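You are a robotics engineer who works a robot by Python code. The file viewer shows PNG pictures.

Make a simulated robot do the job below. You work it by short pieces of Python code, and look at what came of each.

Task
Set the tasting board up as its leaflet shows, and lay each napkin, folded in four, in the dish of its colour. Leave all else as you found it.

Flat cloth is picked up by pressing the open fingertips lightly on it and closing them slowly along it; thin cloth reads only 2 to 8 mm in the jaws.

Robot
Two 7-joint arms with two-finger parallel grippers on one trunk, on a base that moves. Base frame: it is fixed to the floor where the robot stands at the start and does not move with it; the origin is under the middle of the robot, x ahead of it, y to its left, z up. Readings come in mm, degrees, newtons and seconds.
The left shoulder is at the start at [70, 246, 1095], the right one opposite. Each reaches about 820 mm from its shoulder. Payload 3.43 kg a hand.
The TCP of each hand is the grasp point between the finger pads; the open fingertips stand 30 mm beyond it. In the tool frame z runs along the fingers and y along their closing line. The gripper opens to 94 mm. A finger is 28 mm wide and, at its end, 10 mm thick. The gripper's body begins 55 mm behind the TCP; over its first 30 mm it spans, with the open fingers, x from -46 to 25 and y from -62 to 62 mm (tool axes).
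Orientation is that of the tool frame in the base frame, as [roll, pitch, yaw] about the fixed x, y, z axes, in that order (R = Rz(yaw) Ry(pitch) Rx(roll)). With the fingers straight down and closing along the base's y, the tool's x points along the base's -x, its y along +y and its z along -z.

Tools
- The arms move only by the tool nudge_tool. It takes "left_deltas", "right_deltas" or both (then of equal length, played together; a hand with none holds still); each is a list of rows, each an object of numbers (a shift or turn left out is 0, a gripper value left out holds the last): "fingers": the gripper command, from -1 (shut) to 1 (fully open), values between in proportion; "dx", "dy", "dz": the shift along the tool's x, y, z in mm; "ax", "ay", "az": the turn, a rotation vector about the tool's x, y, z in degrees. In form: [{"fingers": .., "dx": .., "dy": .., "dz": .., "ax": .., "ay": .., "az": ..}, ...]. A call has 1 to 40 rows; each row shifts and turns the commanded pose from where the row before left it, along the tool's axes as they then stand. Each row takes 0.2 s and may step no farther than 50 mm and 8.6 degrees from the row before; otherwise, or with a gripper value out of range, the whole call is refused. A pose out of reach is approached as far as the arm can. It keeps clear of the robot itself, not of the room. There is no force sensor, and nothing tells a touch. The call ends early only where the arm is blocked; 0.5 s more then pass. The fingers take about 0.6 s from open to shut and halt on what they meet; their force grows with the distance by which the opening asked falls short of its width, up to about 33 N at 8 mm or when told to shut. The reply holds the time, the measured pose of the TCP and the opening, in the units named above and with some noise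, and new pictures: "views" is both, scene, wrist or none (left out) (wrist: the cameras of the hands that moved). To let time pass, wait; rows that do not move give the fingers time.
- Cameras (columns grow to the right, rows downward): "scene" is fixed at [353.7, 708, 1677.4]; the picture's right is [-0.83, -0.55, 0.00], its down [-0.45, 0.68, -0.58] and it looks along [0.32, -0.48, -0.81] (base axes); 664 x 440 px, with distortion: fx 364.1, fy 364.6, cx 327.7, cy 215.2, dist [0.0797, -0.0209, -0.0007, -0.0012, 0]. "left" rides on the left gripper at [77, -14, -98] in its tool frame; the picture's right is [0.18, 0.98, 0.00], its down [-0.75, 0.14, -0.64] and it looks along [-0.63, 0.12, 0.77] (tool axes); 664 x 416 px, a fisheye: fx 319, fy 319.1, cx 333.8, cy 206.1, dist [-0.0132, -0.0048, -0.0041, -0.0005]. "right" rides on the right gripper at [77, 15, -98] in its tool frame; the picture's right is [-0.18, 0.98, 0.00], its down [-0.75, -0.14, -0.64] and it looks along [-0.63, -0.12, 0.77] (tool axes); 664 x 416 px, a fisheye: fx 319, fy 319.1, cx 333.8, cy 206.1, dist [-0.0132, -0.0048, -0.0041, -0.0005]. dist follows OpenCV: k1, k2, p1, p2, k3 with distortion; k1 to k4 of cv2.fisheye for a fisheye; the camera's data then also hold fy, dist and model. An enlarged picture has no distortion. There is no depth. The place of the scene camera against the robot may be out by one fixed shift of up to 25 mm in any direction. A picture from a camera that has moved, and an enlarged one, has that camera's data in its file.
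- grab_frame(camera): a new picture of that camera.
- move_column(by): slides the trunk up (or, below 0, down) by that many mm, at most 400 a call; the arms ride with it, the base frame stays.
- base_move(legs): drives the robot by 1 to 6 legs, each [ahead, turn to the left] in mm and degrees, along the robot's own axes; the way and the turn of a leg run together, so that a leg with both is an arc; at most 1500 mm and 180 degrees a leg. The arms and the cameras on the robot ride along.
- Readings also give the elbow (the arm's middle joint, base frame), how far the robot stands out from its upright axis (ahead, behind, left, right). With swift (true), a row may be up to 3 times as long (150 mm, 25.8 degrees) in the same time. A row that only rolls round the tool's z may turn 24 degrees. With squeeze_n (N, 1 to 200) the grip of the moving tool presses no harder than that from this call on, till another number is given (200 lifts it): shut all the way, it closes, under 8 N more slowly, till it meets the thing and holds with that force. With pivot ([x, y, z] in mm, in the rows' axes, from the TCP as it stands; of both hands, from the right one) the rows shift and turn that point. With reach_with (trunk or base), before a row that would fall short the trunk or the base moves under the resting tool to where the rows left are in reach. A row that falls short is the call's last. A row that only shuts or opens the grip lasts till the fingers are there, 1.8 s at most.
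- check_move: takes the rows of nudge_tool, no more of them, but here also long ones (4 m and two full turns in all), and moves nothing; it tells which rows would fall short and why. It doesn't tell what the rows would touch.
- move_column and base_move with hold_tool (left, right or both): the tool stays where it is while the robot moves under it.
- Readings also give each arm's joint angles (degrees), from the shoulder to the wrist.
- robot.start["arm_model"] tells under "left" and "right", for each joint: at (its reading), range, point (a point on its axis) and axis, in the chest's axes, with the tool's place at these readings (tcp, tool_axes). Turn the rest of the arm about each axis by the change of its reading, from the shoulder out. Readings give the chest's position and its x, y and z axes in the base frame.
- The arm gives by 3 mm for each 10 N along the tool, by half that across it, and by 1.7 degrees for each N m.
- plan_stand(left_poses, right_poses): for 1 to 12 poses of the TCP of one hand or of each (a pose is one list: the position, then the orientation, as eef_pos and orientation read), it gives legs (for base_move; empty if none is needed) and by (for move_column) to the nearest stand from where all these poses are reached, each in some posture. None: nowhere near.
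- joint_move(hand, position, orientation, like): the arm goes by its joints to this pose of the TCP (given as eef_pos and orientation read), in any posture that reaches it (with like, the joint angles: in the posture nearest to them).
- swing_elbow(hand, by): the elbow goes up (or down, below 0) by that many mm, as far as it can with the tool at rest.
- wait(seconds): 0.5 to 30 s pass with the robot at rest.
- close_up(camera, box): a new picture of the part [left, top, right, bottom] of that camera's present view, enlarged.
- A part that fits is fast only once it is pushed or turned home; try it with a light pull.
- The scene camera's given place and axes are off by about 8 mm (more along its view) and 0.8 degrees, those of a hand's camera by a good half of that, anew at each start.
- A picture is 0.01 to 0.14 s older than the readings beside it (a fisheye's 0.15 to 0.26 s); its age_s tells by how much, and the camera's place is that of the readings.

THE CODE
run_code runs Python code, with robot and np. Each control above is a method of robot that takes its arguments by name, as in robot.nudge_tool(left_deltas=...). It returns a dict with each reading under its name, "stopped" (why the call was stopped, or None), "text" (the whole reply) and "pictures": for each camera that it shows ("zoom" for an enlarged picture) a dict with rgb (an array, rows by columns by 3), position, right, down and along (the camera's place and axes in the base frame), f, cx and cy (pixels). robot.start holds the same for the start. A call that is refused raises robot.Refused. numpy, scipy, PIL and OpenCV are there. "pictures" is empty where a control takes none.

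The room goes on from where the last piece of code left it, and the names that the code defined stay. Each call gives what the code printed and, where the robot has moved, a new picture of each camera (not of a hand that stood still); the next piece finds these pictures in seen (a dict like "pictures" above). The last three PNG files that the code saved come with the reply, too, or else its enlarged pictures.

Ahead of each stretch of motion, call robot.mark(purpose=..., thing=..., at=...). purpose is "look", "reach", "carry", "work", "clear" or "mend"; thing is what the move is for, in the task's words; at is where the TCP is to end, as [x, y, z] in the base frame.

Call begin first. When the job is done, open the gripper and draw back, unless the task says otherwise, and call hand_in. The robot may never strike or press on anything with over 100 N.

Request:
begin()

```text
The code runs in /workdir/runs/start0.
time: 0.0
left_eef_pos: [327.8, 145.7, 1046.3]
left_orientation: [180.0, -0.1, 180.0]
left_opening: 93.8
left_joint angles: [138.4, 52.8, 70.7, 132.1, 91.0, 105.6, -139.9]
left_elbow: [210.9, 461.0, 1238.9]
right_eef_pos: [387.2, -172.6, 1012.2]
right_orientation: [179.8, 0.1, -179.9]
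right_opening: 93.9
right_joint angles: [163.9, 32.5, 30.8, 125.1, -19.9, -74.8, 68.6]
right_elbow: [164.4, -387.6, 1328.9]
trunk travel left (down, up): [-675.0, 165.0]
robot x, y, heading: [1.8, -2.1, -0.1]
stands out: [444.0, 272.0, 531.0, 465.0]
chest position: [0.4, -0.4, 1095.0]
chest axes: [[1.0, 0.0, -0.0001], [0.0, 1.0, 0.0], [0.0001, 0.0, 1.0]]
at 0 s; pictures: scene, right, left
```

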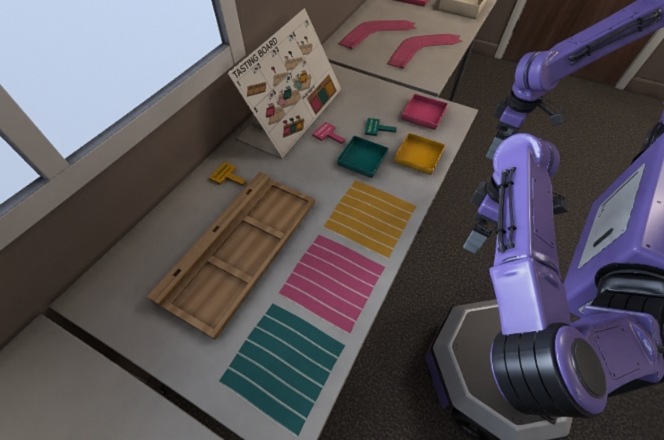

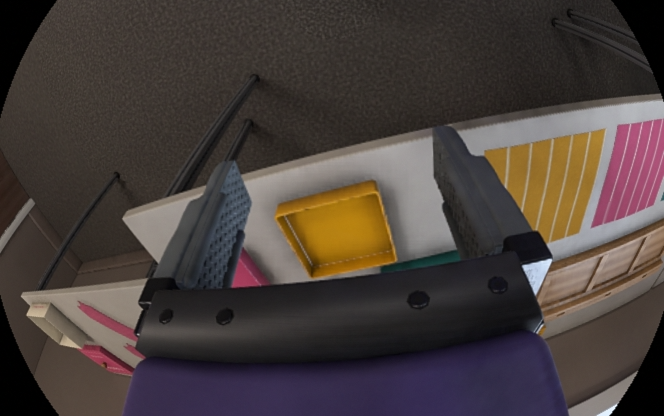

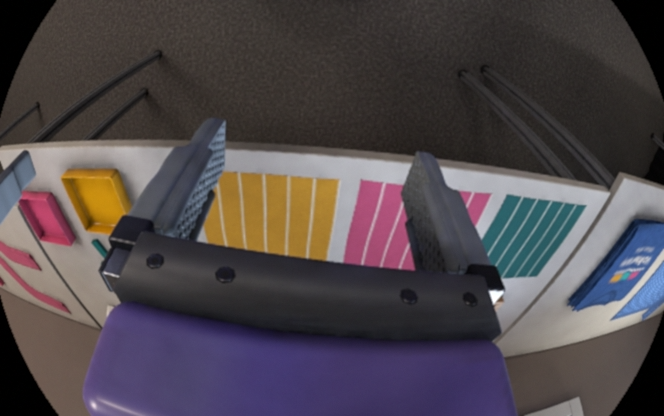

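```python
from PIL import Image
print(robot.start.keys())
print({k:(v if k!='rgb' else v.shape) for k,v in robot.start['pictures']['scene'].items()})
r=robot.close_up(camera='scene', box=[220,0,360,165])
z=r['pictures']['zoom']; print({k:(v if k!='rgb' else v.shape) for k,v in z.items()})
Image.fromarray(z['rgb']).save('leaf.png')
r=robot.close_up(camera='scene', box=[130,150,330,350])
Image.fromarray(r['pictures']['zoom']['rgb']).save('board.png')
r=robot.close_up(camera='scene', box=[300,80,470,190])
Image.fromarray(r['pictures']['zoom']['rgb']).save('dishes.png')
```

```text
dict_keys(['stopped', 'text', 'time', 'left_eef_pos', 'left_orientation', 'left_opening', 'left_joint angles', 'left_elbow', 'right_eef_pos', 'right_orientation', 'right_opening', 'right_joint angles', 'right_elbow', 'trunk travel left (down, up)', 'robot x, y, heading', 'stands out', 'chest position', 'chest axes', 'pictures', 'arm_model'])
{'position': array([ 353.7,  708. , 1677.4]), 'right': array([-0.8327, -0.5537,  0.    ]), 'down': array([-0.4502,  0.6771, -0.5821]), 'along': array([ 0.3223, -0.4847, -0.8131]), 'f': 364.1, 'cx': 327.7, 'cy': 215.2, 'fy': 364.6, 'dist': array([ 0.0797, -0.0209, -0.0007, -0.0012,  0.    ]), 'model': 'radial', 'age_s': 0.057, 'rgb': (440, 664, 3)}
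{'position': array([ 353.7,  708. , 1677.4]), 'right': array([-0.8327, -0.5537,  0.    ]), 'down': array([-0.4502,  0.6771, -0.5821]), 'along': array([ 0.3223, -0.4847, -0.8131]), 'f': 1003.4, 'cx': 434.5, 'cy': 577.2, 'age_s': 0.057, 'rgb': (441, 664, 3)}
at 0 s; pictures: leaf.png, board.png, dishes.png
```

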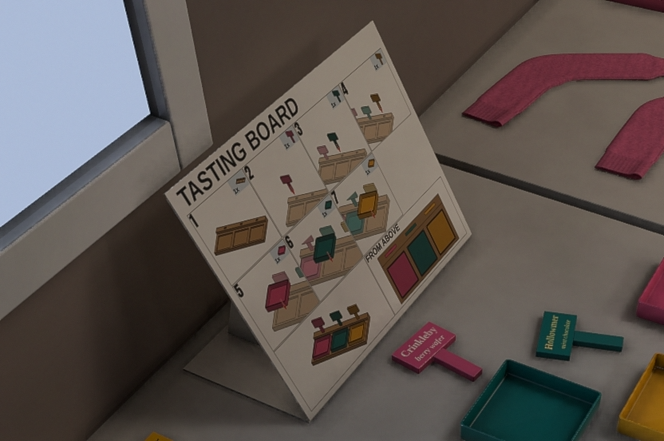

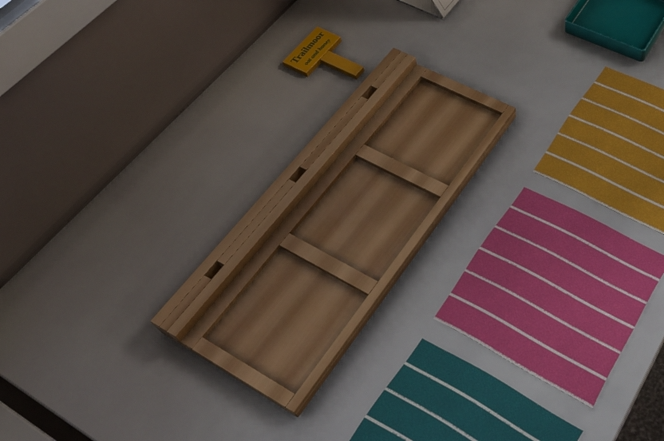

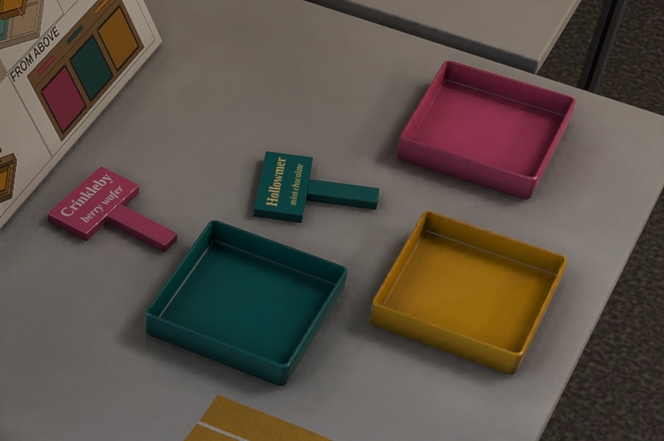

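```python
import cv2
r=robot.close_up(camera='scene', box=[232,30,342,103])
a=r['pictures']['zoom']; Image.fromarray(a['rgb']).save('l1.png')
r=robot.close_up(camera='scene', box=[240,80,350,153])
b=r['pictures']['zoom']; Image.fromarray(b['rgb']).save('l2.png')
print({k:(v if k!='rgb' else v.shape) for k,v in a.items()})
print({k:(v if k!='rgb' else v.shape) for k,v in b.items()})
r=robot.close_up(camera='scene', box=[222,5,348,162])
c=r['pictures']['zoom']; Image.fromarray(c['rgb']).save('l3.png')
print({k:(v if k!='rgb' else v.shape) for k,v in c.items()})
```

```text
{'position': array([ 353.7,  708. , 1677.4]), 'right': array([-0.8327, -0.5537,  0.    ]), 'down': array([-0.4502,  0.6771, -0.5821]), 'along': array([ 0.3223, -0.4847, -0.8131]), 'f': 2225.8, 'cx': 576.9, 'cy': 1112.3, 'age_s': 0.057, 'rgb': (441, 664, 3)}
{'position': array([ 353.7,  708. , 1677.4]), 'right': array([-0.8327, -0.5537,  0.    ]), 'down': array([-0.4502,  0.6771, -0.5821]), 'along': array([ 0.3223, -0.4847, -0.8131]), 'f': 2212.7, 'cx': 528.9, 'cy': 813.0, 'age_s': 0.057, 'rgb': (441, 664, 3)}
{'position': array([ 353.7,  708. , 1677.4]), 'right': array([-0.8327, -0.5537,  0.    ]), 'down': array([-0.4502,  0.6771, -0.5821]), 'along': array([ 0.3223, -0.4847, -0.8131]), 'f': 1052.9, 'cx': 453.9, 'cy': 592.6, 'age_s': 0.057, 'rgb': (441, 664, 3)}
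at 0 s; pictures: l1.png, l2.png, l3.png
```

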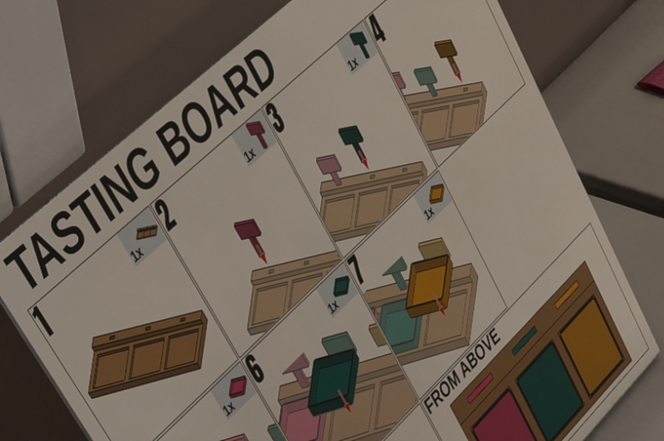

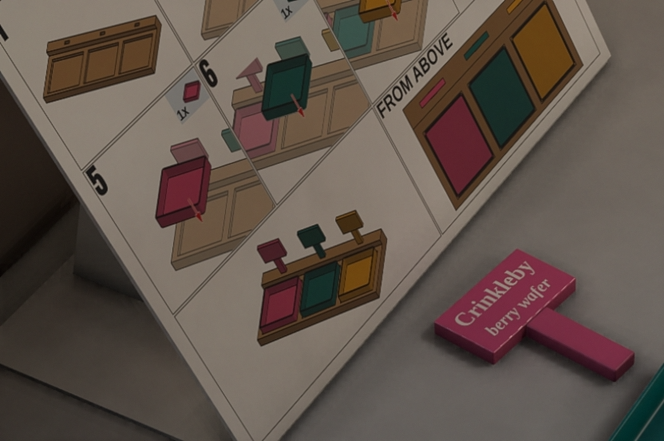

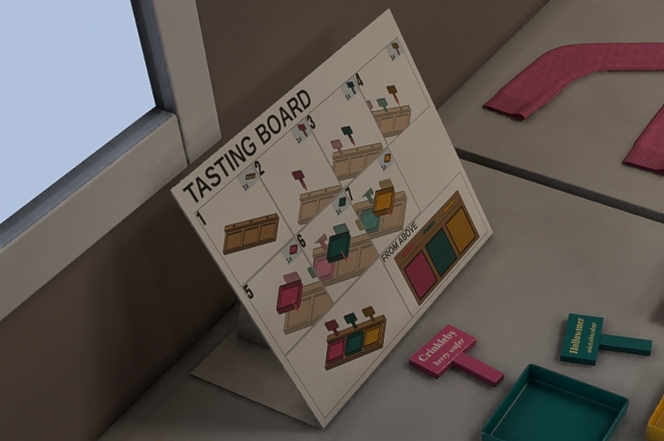

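```python
from scipy.spatial.transform import Rotation as Rot
def ray(p,u,v):
    f=p['f']; fy=p.get('fy',f); K=np.array([[f,0,p['cx']],[0,fy,p['cy']],[0,0,1.]])
    pt=np.array([[[u,v]]],float)
    if 'dist' not in p or p['dist'] is None: x,y=(u-p['cx'])/f,(v-p['cy'])/fy
    elif len(p['dist'])==4:
        xd,yd=(u-p['cx'])/f,(v-p['cy'])/fy; td=np.hypot(xd,yd); k=p['dist']; t=td
        for i in range(30): t=td/(1+k[0]*t**2+k[1]*t**4+k[2]*t**6+k[3]*t**8)
        s=np.sin(t)/max(td,1e-9)
        d=xd*s*np.array(p['right'])+yd*s*np.array(p['down'])+np.cos(t)*np.array(p['along'])
        return np.array(p['position'],float),d/np.linalg.norm(d)
    else: x,y=cv2.undistortPoints(pt,K,np.array(p['dist']))[0,0]
    d=x*np.array(p['right'])+y*np.array(p['down'])+np.array(p['along'])
    return np.array(p['position'],float),d/np.linalg.norm(d)
def onz(p,u,v,z):
    o,d=ray(p,u,v); return o+d*(z-o[2])/d[2]
def proj(p,P):
    P=np.atleast_2d(np.array(P,float))-np.array(p['position'])
    x=P@np.array(p['right']); y=P@np.array(p['down']); z=P@np.array(p['along'])
    f=p['f']; fy=p.get('fy',f)
    if 'dist' not in p: a,b=x/z,y/z
    elif len(p['dist'])==4:
        r=np.hypot(x,y); t=np.arctan2(r,z); k=p['dist']; td=t*(1+k[0]*t**2+k[1]*t**4+k[2]*t**6+k[3]*t**8)
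        a,b=x*td/np.maximum(r,1e-9),y*td/np.maximum(r,1e-9)
    else:
        k1,k2,p1,p2,k3=p['dist']; a,b=x/z,y/z; r2=a*a+b*b; s=1+k1*r2+k2*r2**2+k3*r2**3
        a,b=a*s+2*p1*a*b+p2*(r2+2*a*a), b*s+p1*(r2+2*b*b)+2*p2*a*b
    return np.stack([a*f+p['cx'],b*fy+p['cy']],1)
def tri(obs):
    A=np.zeros((3,3));B=np.zeros(3);rs=[]
    for p,u,v in obs:
        o,d=ray(p,u,v); M=np.eye(3)-np.outer(d,d); A+=M;B+=M@o; rs.append((o,M))
    X=np.linalg.solve(A,B); return X,[round(float(np.linalg.norm(M@(X-o))),1) for o,M in rs]
def ortho(p,z,x0,x1,y0,y1,s=2.0):
    # picture from above: up = +x, left = +y
    xs=np.arange(x1,x0,-1/s); ys=np.arange(y1,y0,-1/s)
    X,Y=np.meshgrid(xs,ys,indexing='ij')
    uv=proj(p,np.stack([X.ravel(),Y.ravel(),np.full(X.size,z)],1)).astype(np.float32)
    return cv2.remap(p['rgb'],uv[:,0].reshape(X.shape),uv[:,1].reshape(X.shape),cv2.INTER_CUBIC)
def save(im,n,k=1):
    if k!=1: im=cv2.resize(im,None,fx=k,fy=k,interpolation=cv2.INTER_CUBIC)
    Image.fromarray(im).save(n)
np.set_printoptions(precision=1,suppress=True)
S0=robot.start['pictures']
src=np.float32([[170,190],[388,9],[493,233],[323,428]]); W,H=1100,1000
M=cv2.getPerspectiveTransform(src,np.float32([[0,0],[W,0],[W,H],[0,H]]))
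save(cv2.warpPerspective(c['rgb'],M,(W,H),flags=cv2.INTER_CUBIC),'leafr.png')
save(S0['left']['rgb'],'sl.png',2); save(S0['right']['rgb'],'sr.png',2)
for h in('left','right'): print({k:(v if k!='rgb' else v.shape) for k,v in S0[h].items()})
print(robot.start['arm_model'])
```

```text
{'position': array([ 250.6,  131.6, 1145.6]), 'right': array([-0.2,  1. , -0. ]), 'down': array([0.8, 0.1, 0.6]), 'along': array([ 0.6,  0.1, -0.8]), 'f': 319.0, 'cx': 333.8, 'cy': 206.1, 'fy': 319.1, 'dist': array([-0., -0., -0., -0.]), 'model': 'fisheye', 'age_s': 0.244, 'rgb': (416, 664, 3)}
{'position': array([ 310.6, -159.6, 1107.9]), 'right': array([0.2, 1. , 0. ]), 'down': array([ 0.8, -0.1,  0.6]), 'along': array([ 0.6, -0.1, -0.8]), 'f': 319.0, 'cx': 333.8, 'cy': 206.1, 'fy': 319.1, 'dist': array([-0., -0., -0., -0.]), 'model': 'fisheye', 'age_s': 0.225, 'rgb': (416, 664, 3)}
{'left': {'at': [138.36, 52.82, 70.66, 132.09, 91.05, 105.56, -139.94], 'range': [[-66.0, 170.0], [-23.0, 147.0], [-147.0, 147.0], [2.0, 144.0], [-164.0, 164.0], [-164.0, 164.0], [-172.0, 172.0]], 'point': [[69.9, 177.1, 0.1], [69.9, 246.3, 0.1], [104.8, 315.5, 39.3], [208.3, 460.0, 141.0], [262.5, 363.8, 152.5], [327.4, 146.1, 141.4], [327.4, 146.1, 86.4]], 'axis': [[0.0, -1.0, 0.0], [-0.7474, 0.0, 0.6643], [-0.4015, -0.7967, -0.4517], [0.53, 0.2001, -0.8241], [-0.2853, 0.9572, 0.049], [0.5571, 0.663, 0.5001], [0.0, 0.0001, 1.0]], 'slides': [False, False, False, False, False, False, False], 'tcp': [327.4, 146.1, -48.6], 'tool_axes': [[-1.0, -0.0004, 0.0], [-0.0004, 1.0, -0.0001], [0.0, -0.0001, -1.0]]}, 'right': {'at': [163.9, 32.5, 30.82, 125.14, -19.89, -74.82, 68.57], 'range': [[-66.0, 170.0], [-23.0, 147.0], [-147.0, 147.0], [2.0, 144.0], [-164.0, 164.0], [-164.0, 164.0], [-172.0, 172.0]], 'point': [[69.9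, -177.1, 0.1], [69.9, -246.3, 0.1], [90.2, -293.0, 70.5], [164.3, -389.1, 235.5], [249.9, -323.8, 208.0], [386.9, -173.1, 106.8], [387.0, -173.0, 51.8]], 'axis': [[0.0, -1.0, 0.0], [0.9608, 0.0, -0.2772], [0.2338, -0.5373, 0.8103], [-0.3644, 0.7242, 0.5854], [0.6025, 0.6627, -0.4448], [0.8073, -0.3144, -0.4995], [0.0014, 0.0013, -1.0]], 'slides': [False, False, False, False, False, False, False], 'tcp': [387.2, -172.8, -83.2], 'tool_axes': [[-1.0, -0.0017, -0.0014], [-0.0017, 1.0, 0.0013], [0.0014, 0.0013, -1.0]]}}
at 0 s; pictures: leafr.png, sl.png, sr.png
```

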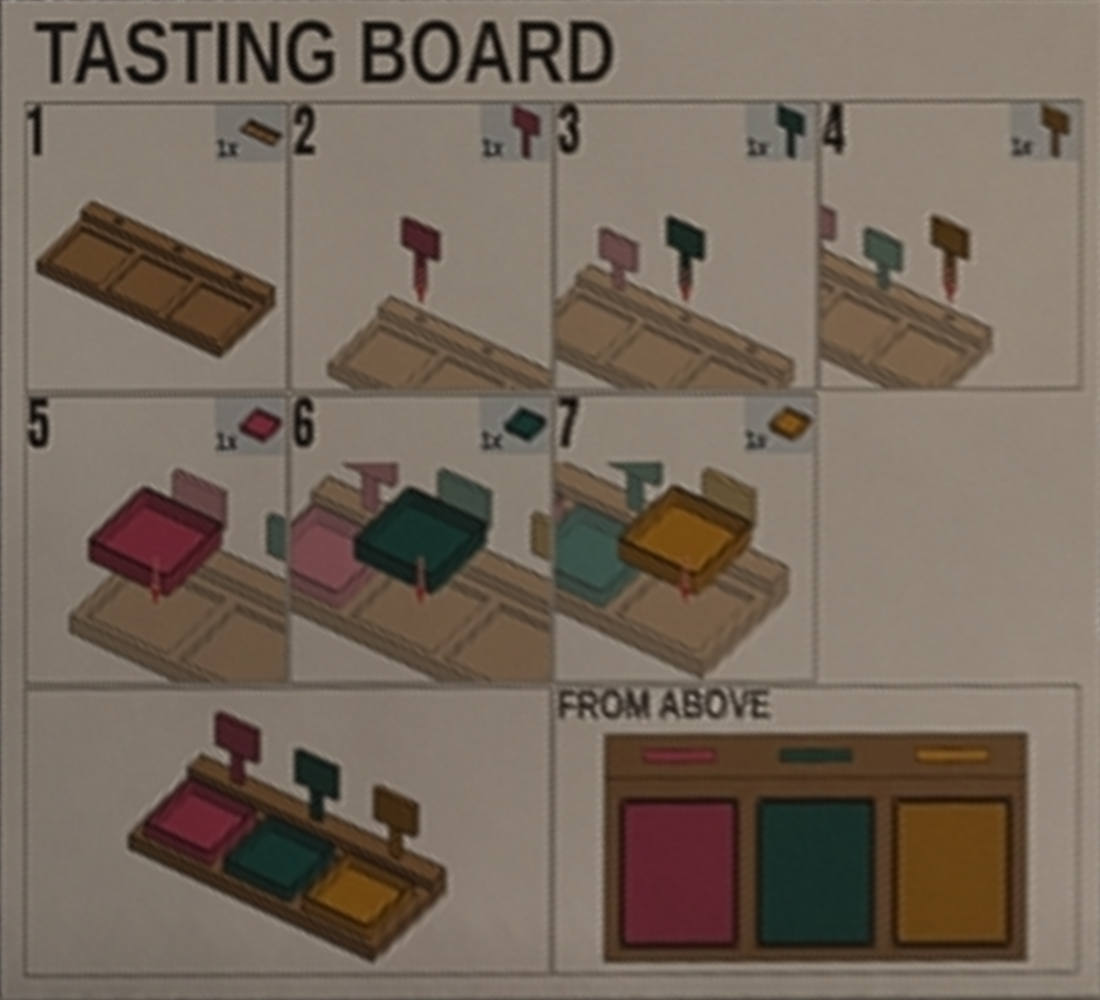

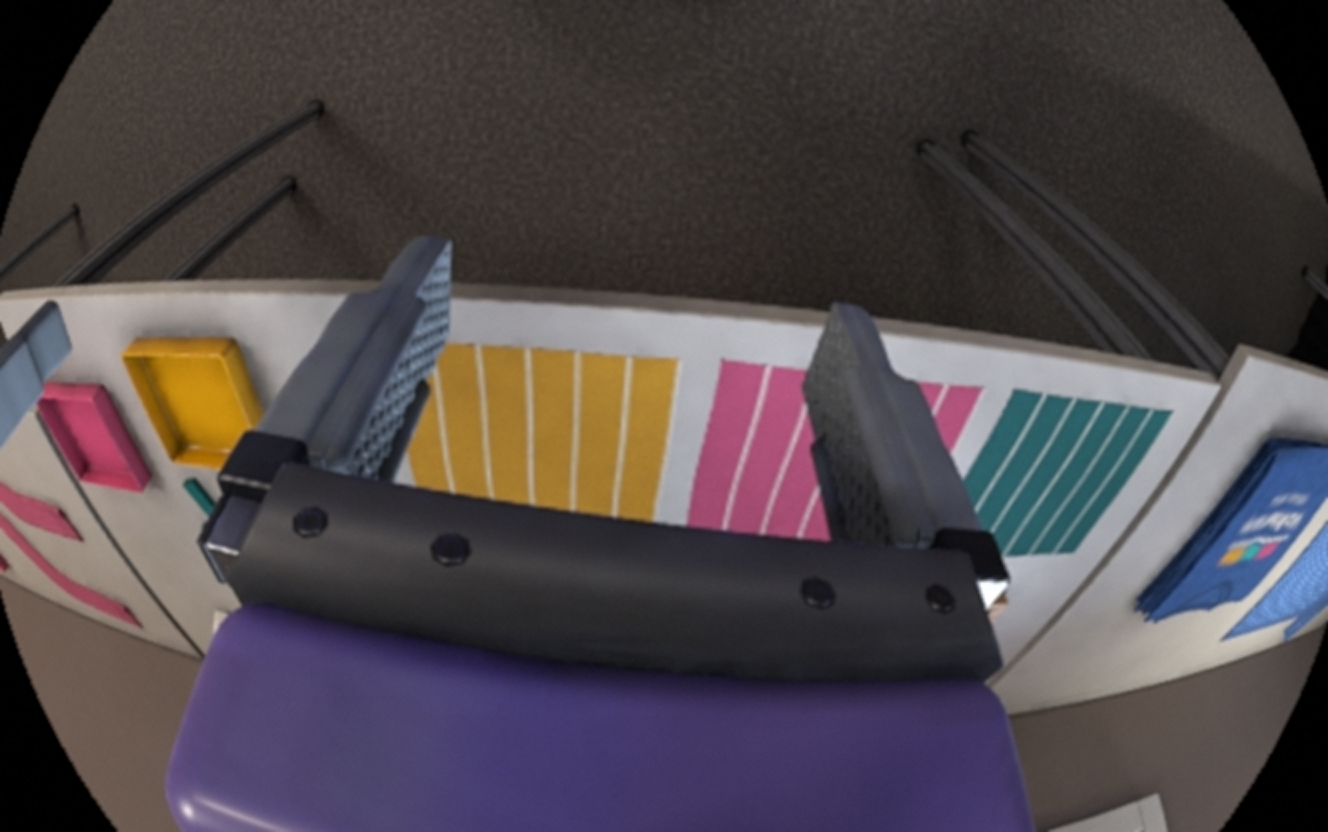

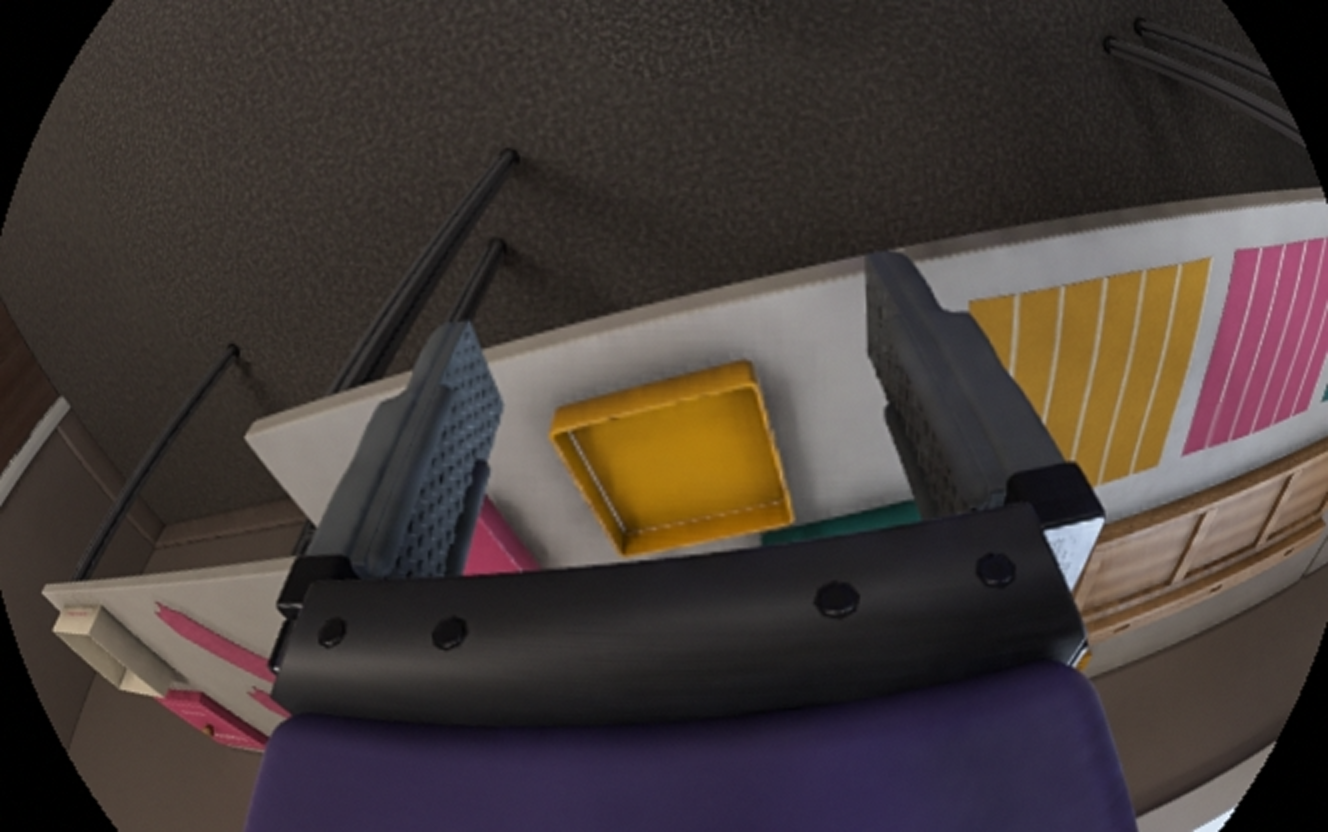

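```python
L,R_,Sc=S0['left'],S0['right'],S0['scene']
h=lambda u,v:((u-.5)/2,(v-.5)/2)
print('yel near-left',tri([(L,*h(679,359)),(R_,*h(1211,258))]), tri([(L,*h(679,359)),(R_,*h(1211,258)),(Sc,387,257)]))
print('pink near-right',tri([(L,*h(722,360)),(R_,*h(1235,250))]), tri([(L,*h(722,360)),(R_,*h(1235,250)),(Sc,385,267)]))
print('teal near-left',tri([(L,*h(1172,410)),(Sc,299,435)]))
print('teal near-right',tri([(L,*h(1015,390)),(Sc,345,345)]))
print('pink near-left',tri([(L,*h(984,387)),(Sc,351,334)]))
print('dish',tri([(L,*h(123,353)),(R_,*h(551,434))]),tri([(L,*h(172,462)),(R_,*h(622,555))]))
print('table corner',tri([(R_,*h(246,436)),(Sc,478,110)]))
zs=[]
for i,b in enumerate([[200,290,370,440],[265,222,415,342],[305,165,435,265]]):
    zs.append(robot.close_up(camera='scene',box=b)['pictures']['zoom']); save(zs[-1]['rgb'],f'n{i}.png')
```

```text
yel near-left (array([488.8, 182.8, 805.3]), [3.5, 3.5]) (array([496. , 195.3, 788.1]), [10.4, 7.5, 9.9])
pink near-right (array([484.2, 210.8, 804.5]), [3.0, 3.0]) (array([489.3, 224.6, 787.6]), [10.8, 7.9, 12.4])
teal near-left (array([454. , 672. , 776.1]), [6.1, 6.1])
teal near-right (array([470.7, 463.9, 775.8]), [7.7, 7.7])
pink near-left (array([473. , 432.9, 775.8]), [8.7, 8.7])
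dish (array([ 540.3, -273.5,  825.5]), [4.7, 4.7]) (array([ 657.9, -257.3,  829.8]), [3.8, 3.8])
table corner (array([ 503.3, -489.8,  825.2]), [7.6, 7.6])
at 0 s; pictures: n0.png, n1.png, n2.png
```

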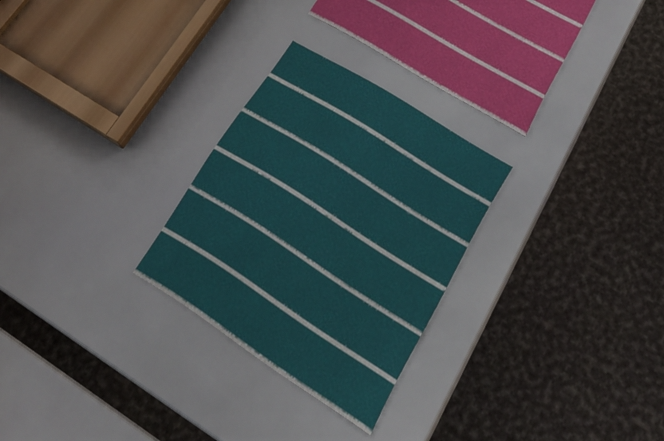

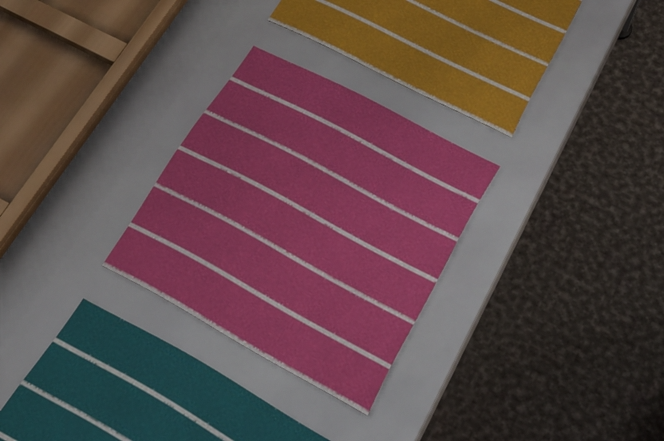

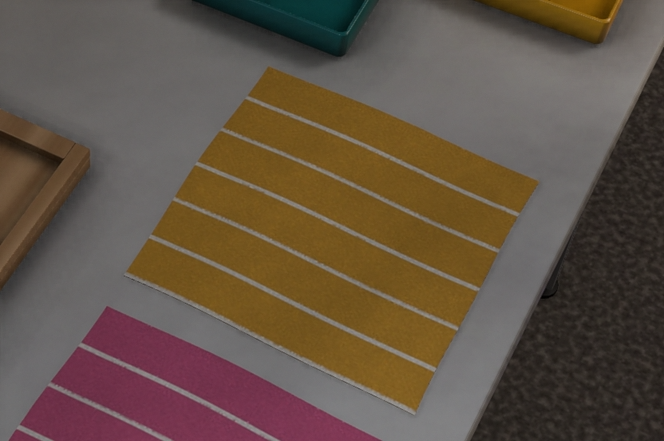

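```python
def grid(im,x1,y1,s,step=50):
    im=im.copy(); H,W=im.shape[:2]
    for x in range(int(np.floor(x1/step)*step),int(x1-H/s),-step):
        v=int(round((x1-x)*s)); cv2.line(im,(0,v),(8,v),(255,255,0),1); cv2.putText(im,str(x),(10,v+4),0,.4,(255,255,0),1)
        for y in range(int(np.floor(y1/step)*step),int(y1-W/s),-step):
            u=int(round((y1-y)*s)); cv2.drawMarker(im,(u,v),(255,255,255),0,5,1)
    for y in range(int(np.floor(y1/step)*step),int(y1-W/s),-step):
        u=int(round((y1-y)*s)); cv2.putText(im,str(y),(u-12,12),0,.35,(255,255,0),1)
    return im
def top(p,z,x0,x1,y0,y1,s=2.0,step=50,g=1.0):
    im=np.clip(ortho(p,z,x0,x1,y0,y1,s).astype(float)*g,0,255).astype(np.uint8)
    return grid(im,x1,y1,s,step)
save(top(Sc,800,400,1150,-550,750,1.1,g=1.4),'t0.png')
save(top(L,800,400,1150,-550,750,1.1),'t1.png')
save(top(R_,800,400,1150,-550,750,1.1),'t2.png')
```

```text
at 0 s; pictures: t0.png, t1.png, t2.png
```

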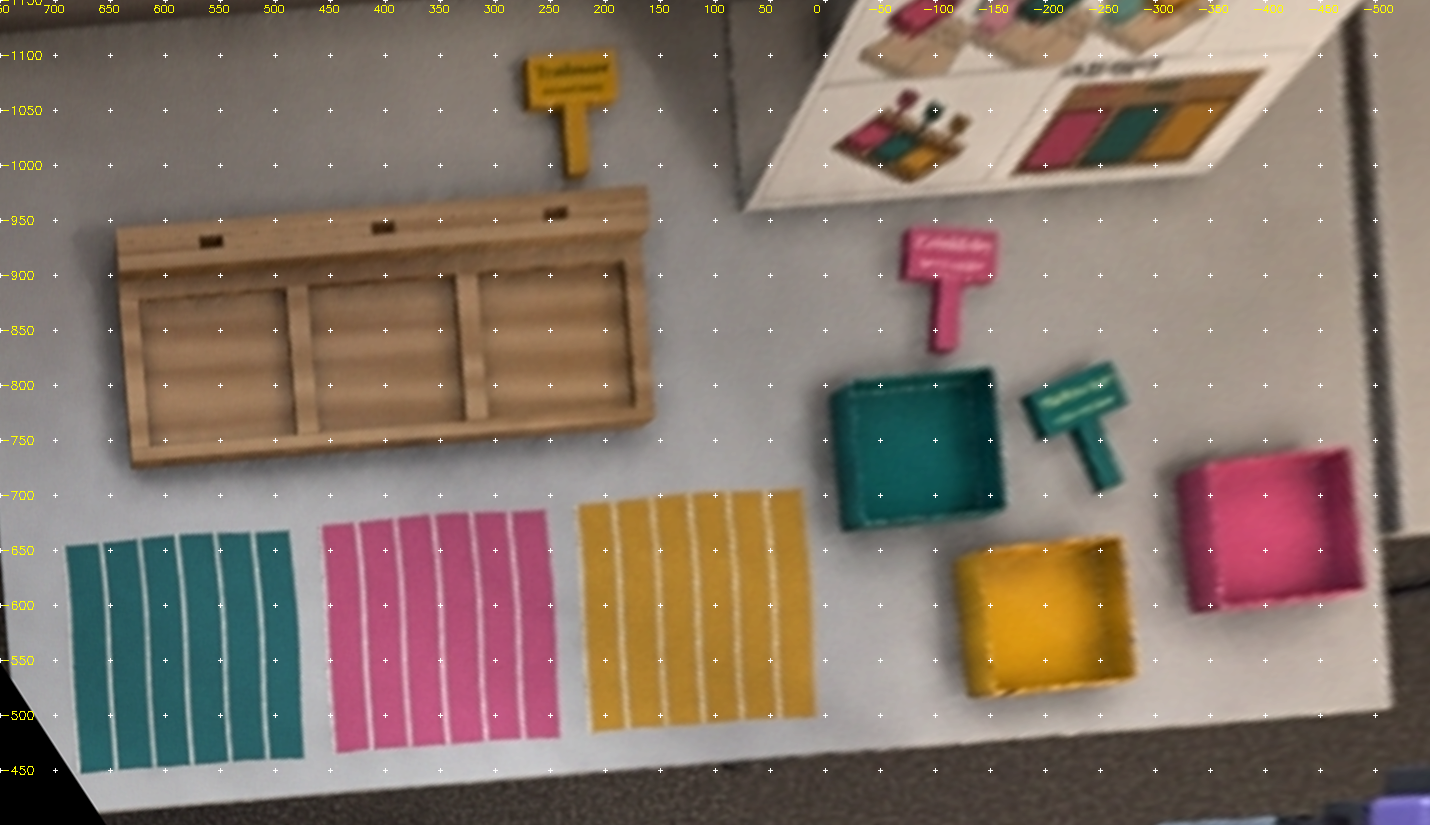

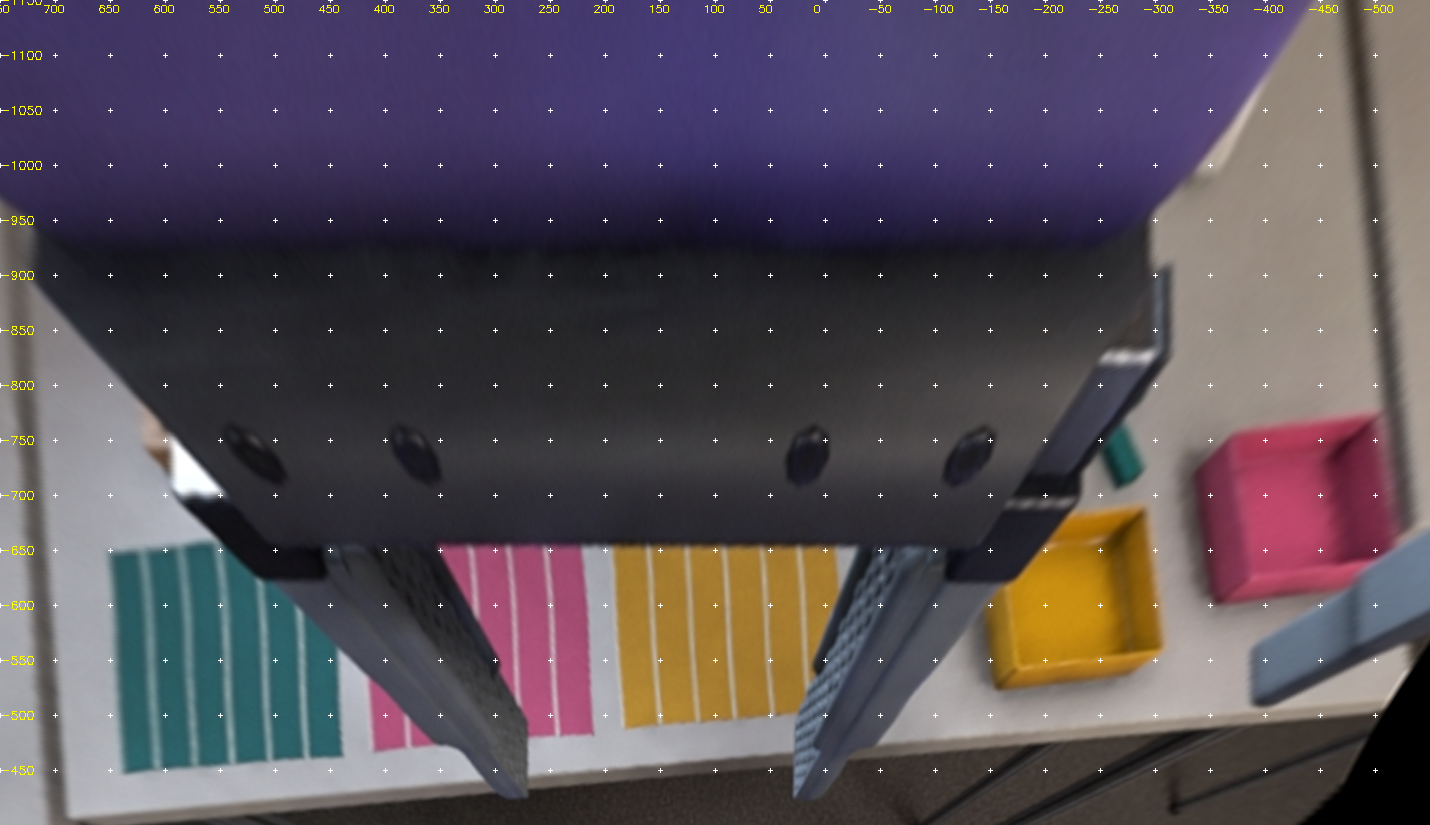

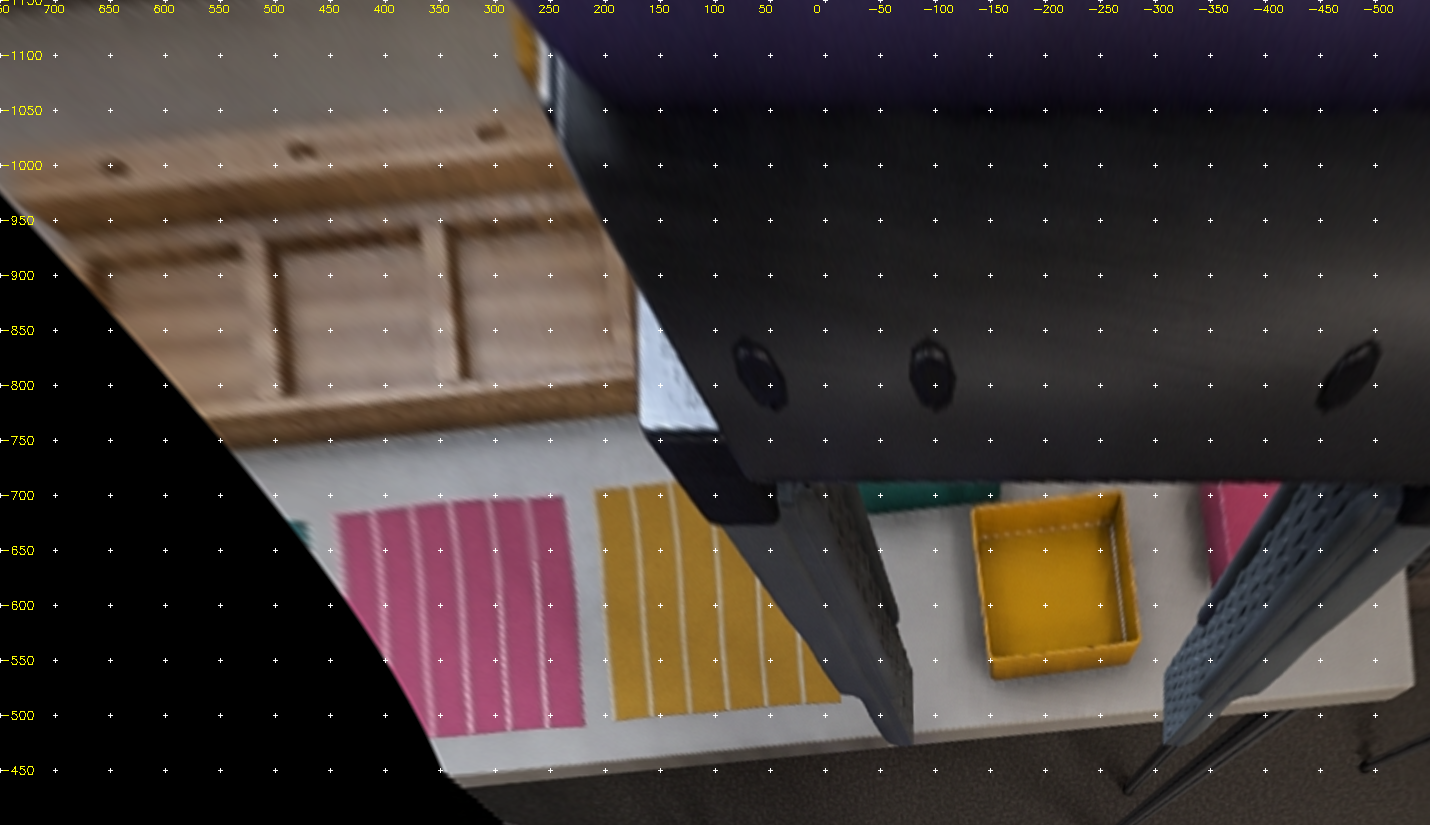

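```python
z1=robot.close_up(camera='scene',box=[400,130,664,440])['pictures']['zoom']
save(np.clip(z1['rgb']*1.6,0,255).astype(np.uint8),'body.png',2)
save(np.clip(Sc['rgb']*1.4,0,255).astype(np.uint8),'sc.png',2)
for P in ([0,0,0],[0,0,250],[270,0,250],[0,0,800],[0,0,1095],[100,0,1095]): print(P,proj(Sc,P))
for u,v in [(317,107),(290,184),(924,146),(967,137)]: print('legL',onz(L,*h(u,v),0))
for u,v in [(511,155),(498,245),(1109,44),(1141,25)]: print('legR',onz(R_,*h(u,v),0))
```

```text
[0, 0, 0] [[488.2 368.9]]
[0, 0, 250] [[512.  352.5]]
[270, 0, 250] [[442.8 312.4]]
[0, 0, 800] [[602.4 291.5]]
[0, 0, 1095] [[702.5 225.3]]
[100, 0, 1095] [[638.9 201.5]]
legL [ 558.5 -506.1    0. ]
legL [ 728.9 -581.1    0. ]
legL [452.8 663.8   0. ]
legL [406.3 745.3   0. ]
legR [ 576.6 -493.9    0. ]
legR [ 746.4 -572.6    0. ]
legR [467.6 680.1   0. ]
legR [416.9 770.2   0. ]
at 0 s; pictures: body.png, sc.png
```

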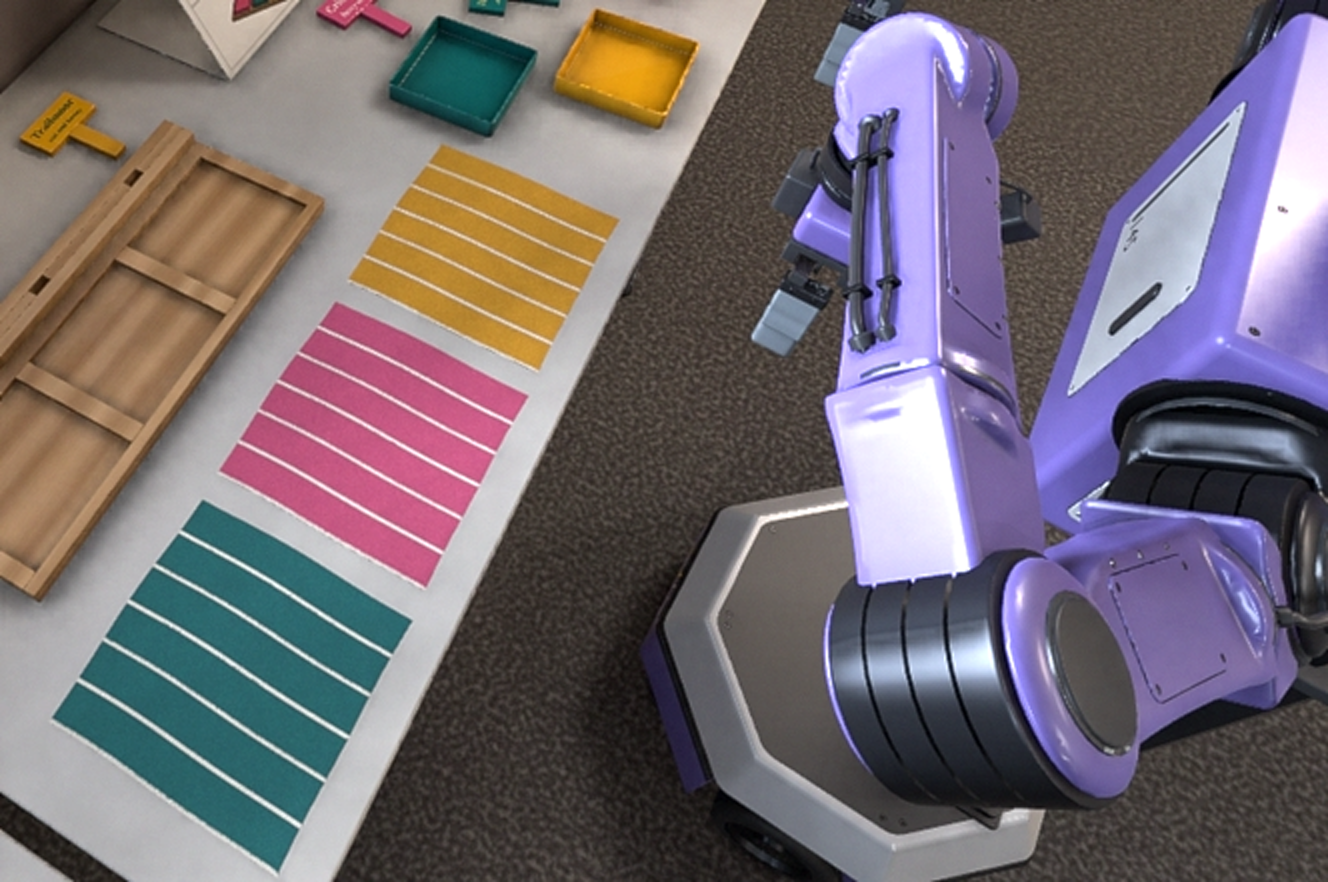

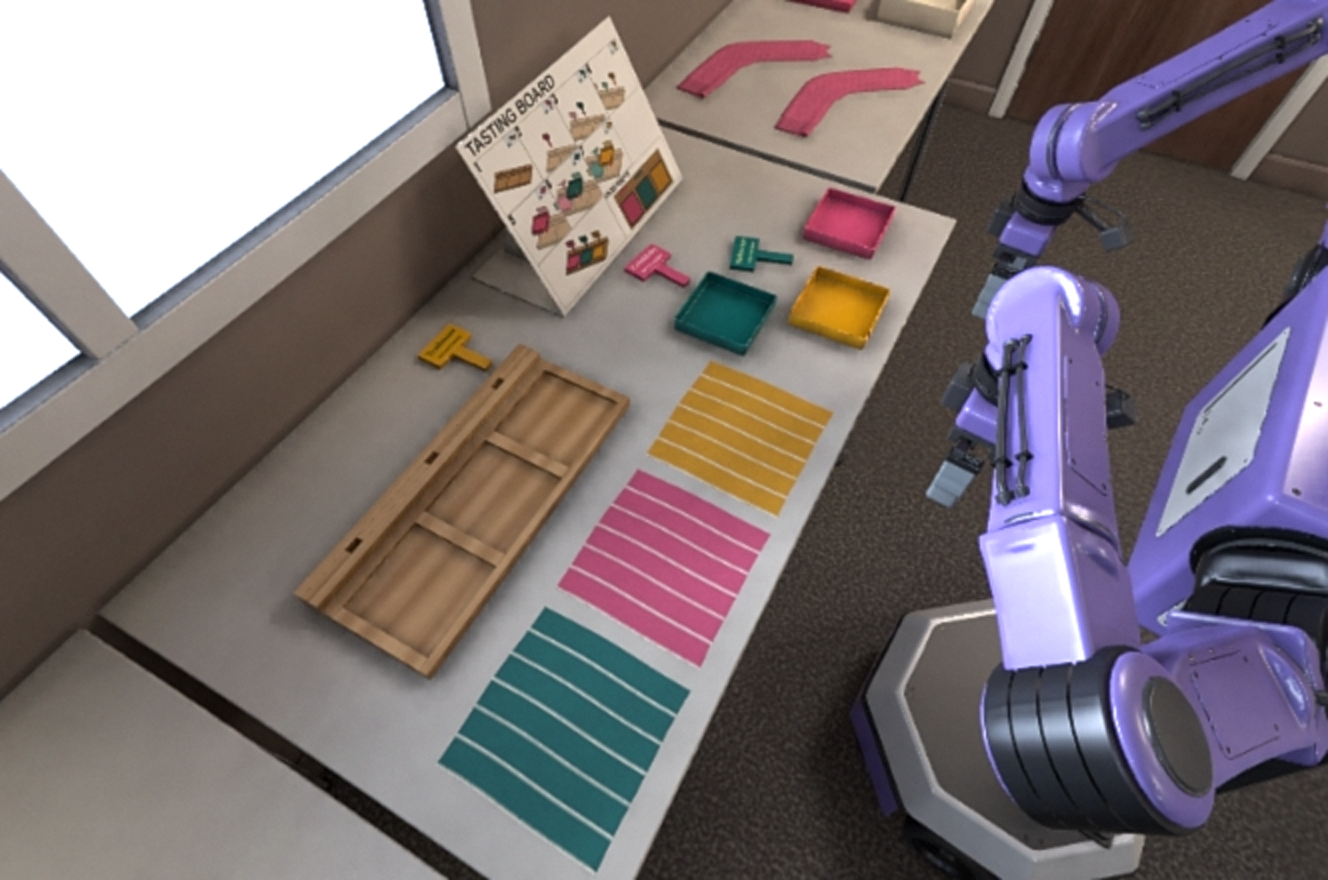

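```python
from scipy.optimize import least_squares
def sym(pl,pr,cam,dy=0):
    f=lambda q: np.r_[proj(cam,[q[0],q[1]+dy,q[2]])[0]-pl, proj(cam,[q[0],-q[1]+dy,q[2]])[0]-pr]
    s=least_squares(f,[150,100,1100]); return s.x,s.fun
print('top corners',sym(np.array(h(1225,345)),np.array(h(1300,20)),z1,25))
print('panel top',sym(np.array(h(1190,290)),np.array(h(1246,102)),z1,25))
print('panel bottom',sym(np.array(h(1069,396)),np.array(h(1124,212)),z1,25))
for x in(120,150,180): 
    o,d=ray(z1,*h(1030,450)); print(x,o+d*(x-o[0])/d[0])
print('base front',[onz(z1,*h(*q),z) for q in[(722,510),(660,620)] for z in (200,300)])
print(robot.plan_stand(left_poses=[[1080,205,830,180,0,4]]))
print(robot.plan_stand(left_poses=[[1080,205,830,180,0,184]]))
```

```text
top corners (array([ 114.1,  160.6, 1158.3]), array([ 0.9,  0.2, -1.1, -0.2]))
panel top (array([ 122.2,   96.8, 1126.1]), array([ 2.1,  0.5, -2.4, -0.6]))
panel bottom (array([125.3, 100.6, 989.5]), array([-0.4, -0.1,  0.4,  0.1]))
120 [120.  141.7 932.5]
150 [ 150.   214.4 1028.1]
180 [ 180.   287.1 1123.7]
base front [array([240.4, -68.9, 200. ]), array([248.1, -16.3, 300. ]), array([250. , 126.3, 200. ]), array([257. , 165.7, 300. ])]
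{'stopped': None, 'text': 'legs: [[450.0, 0.0], [0.0, -15.0]]\nby: 0.0', 'legs': [[450.0, 0.0], [0.0, -15.0]], 'by': 0.0, 'pictures': {}}
{'stopped': None, 'text': 'legs: [[450.0, 0.0], [0.0, -15.0]]\nby: 0.0', 'legs': [[450.0, 0.0], [0.0, -15.0]], 'by': 0.0, 'pictures': {}}
at 0 s; pictures: scene
```

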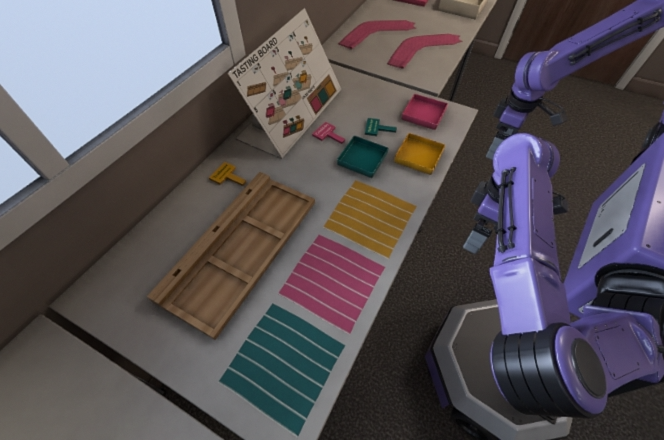

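```python
import time
def cu(cam,box): return robot.close_up(camera=cam,box=box)['pictures']['zoom']
Z={}
Z['ys']=cu('scene',[195,150,305,223]); Z['bl']=cu('scene',[135,262,250,340]); Z['ps']=cu('scene',[300,100,410,173])
Z['br']=cu('scene',[215,165,325,238]); Z['bm']=cu('scene',[180,205,290,278])
def br(im,g=1.5): return np.clip(im.astype(float)*g,0,255).astype(np.uint8)
for k in('ys','bl','ps'): save(br(Z[k]['rgb']),k+'.png',2)
```

```text
at 0 s; pictures: ys.png, bl.png, ps.png
```

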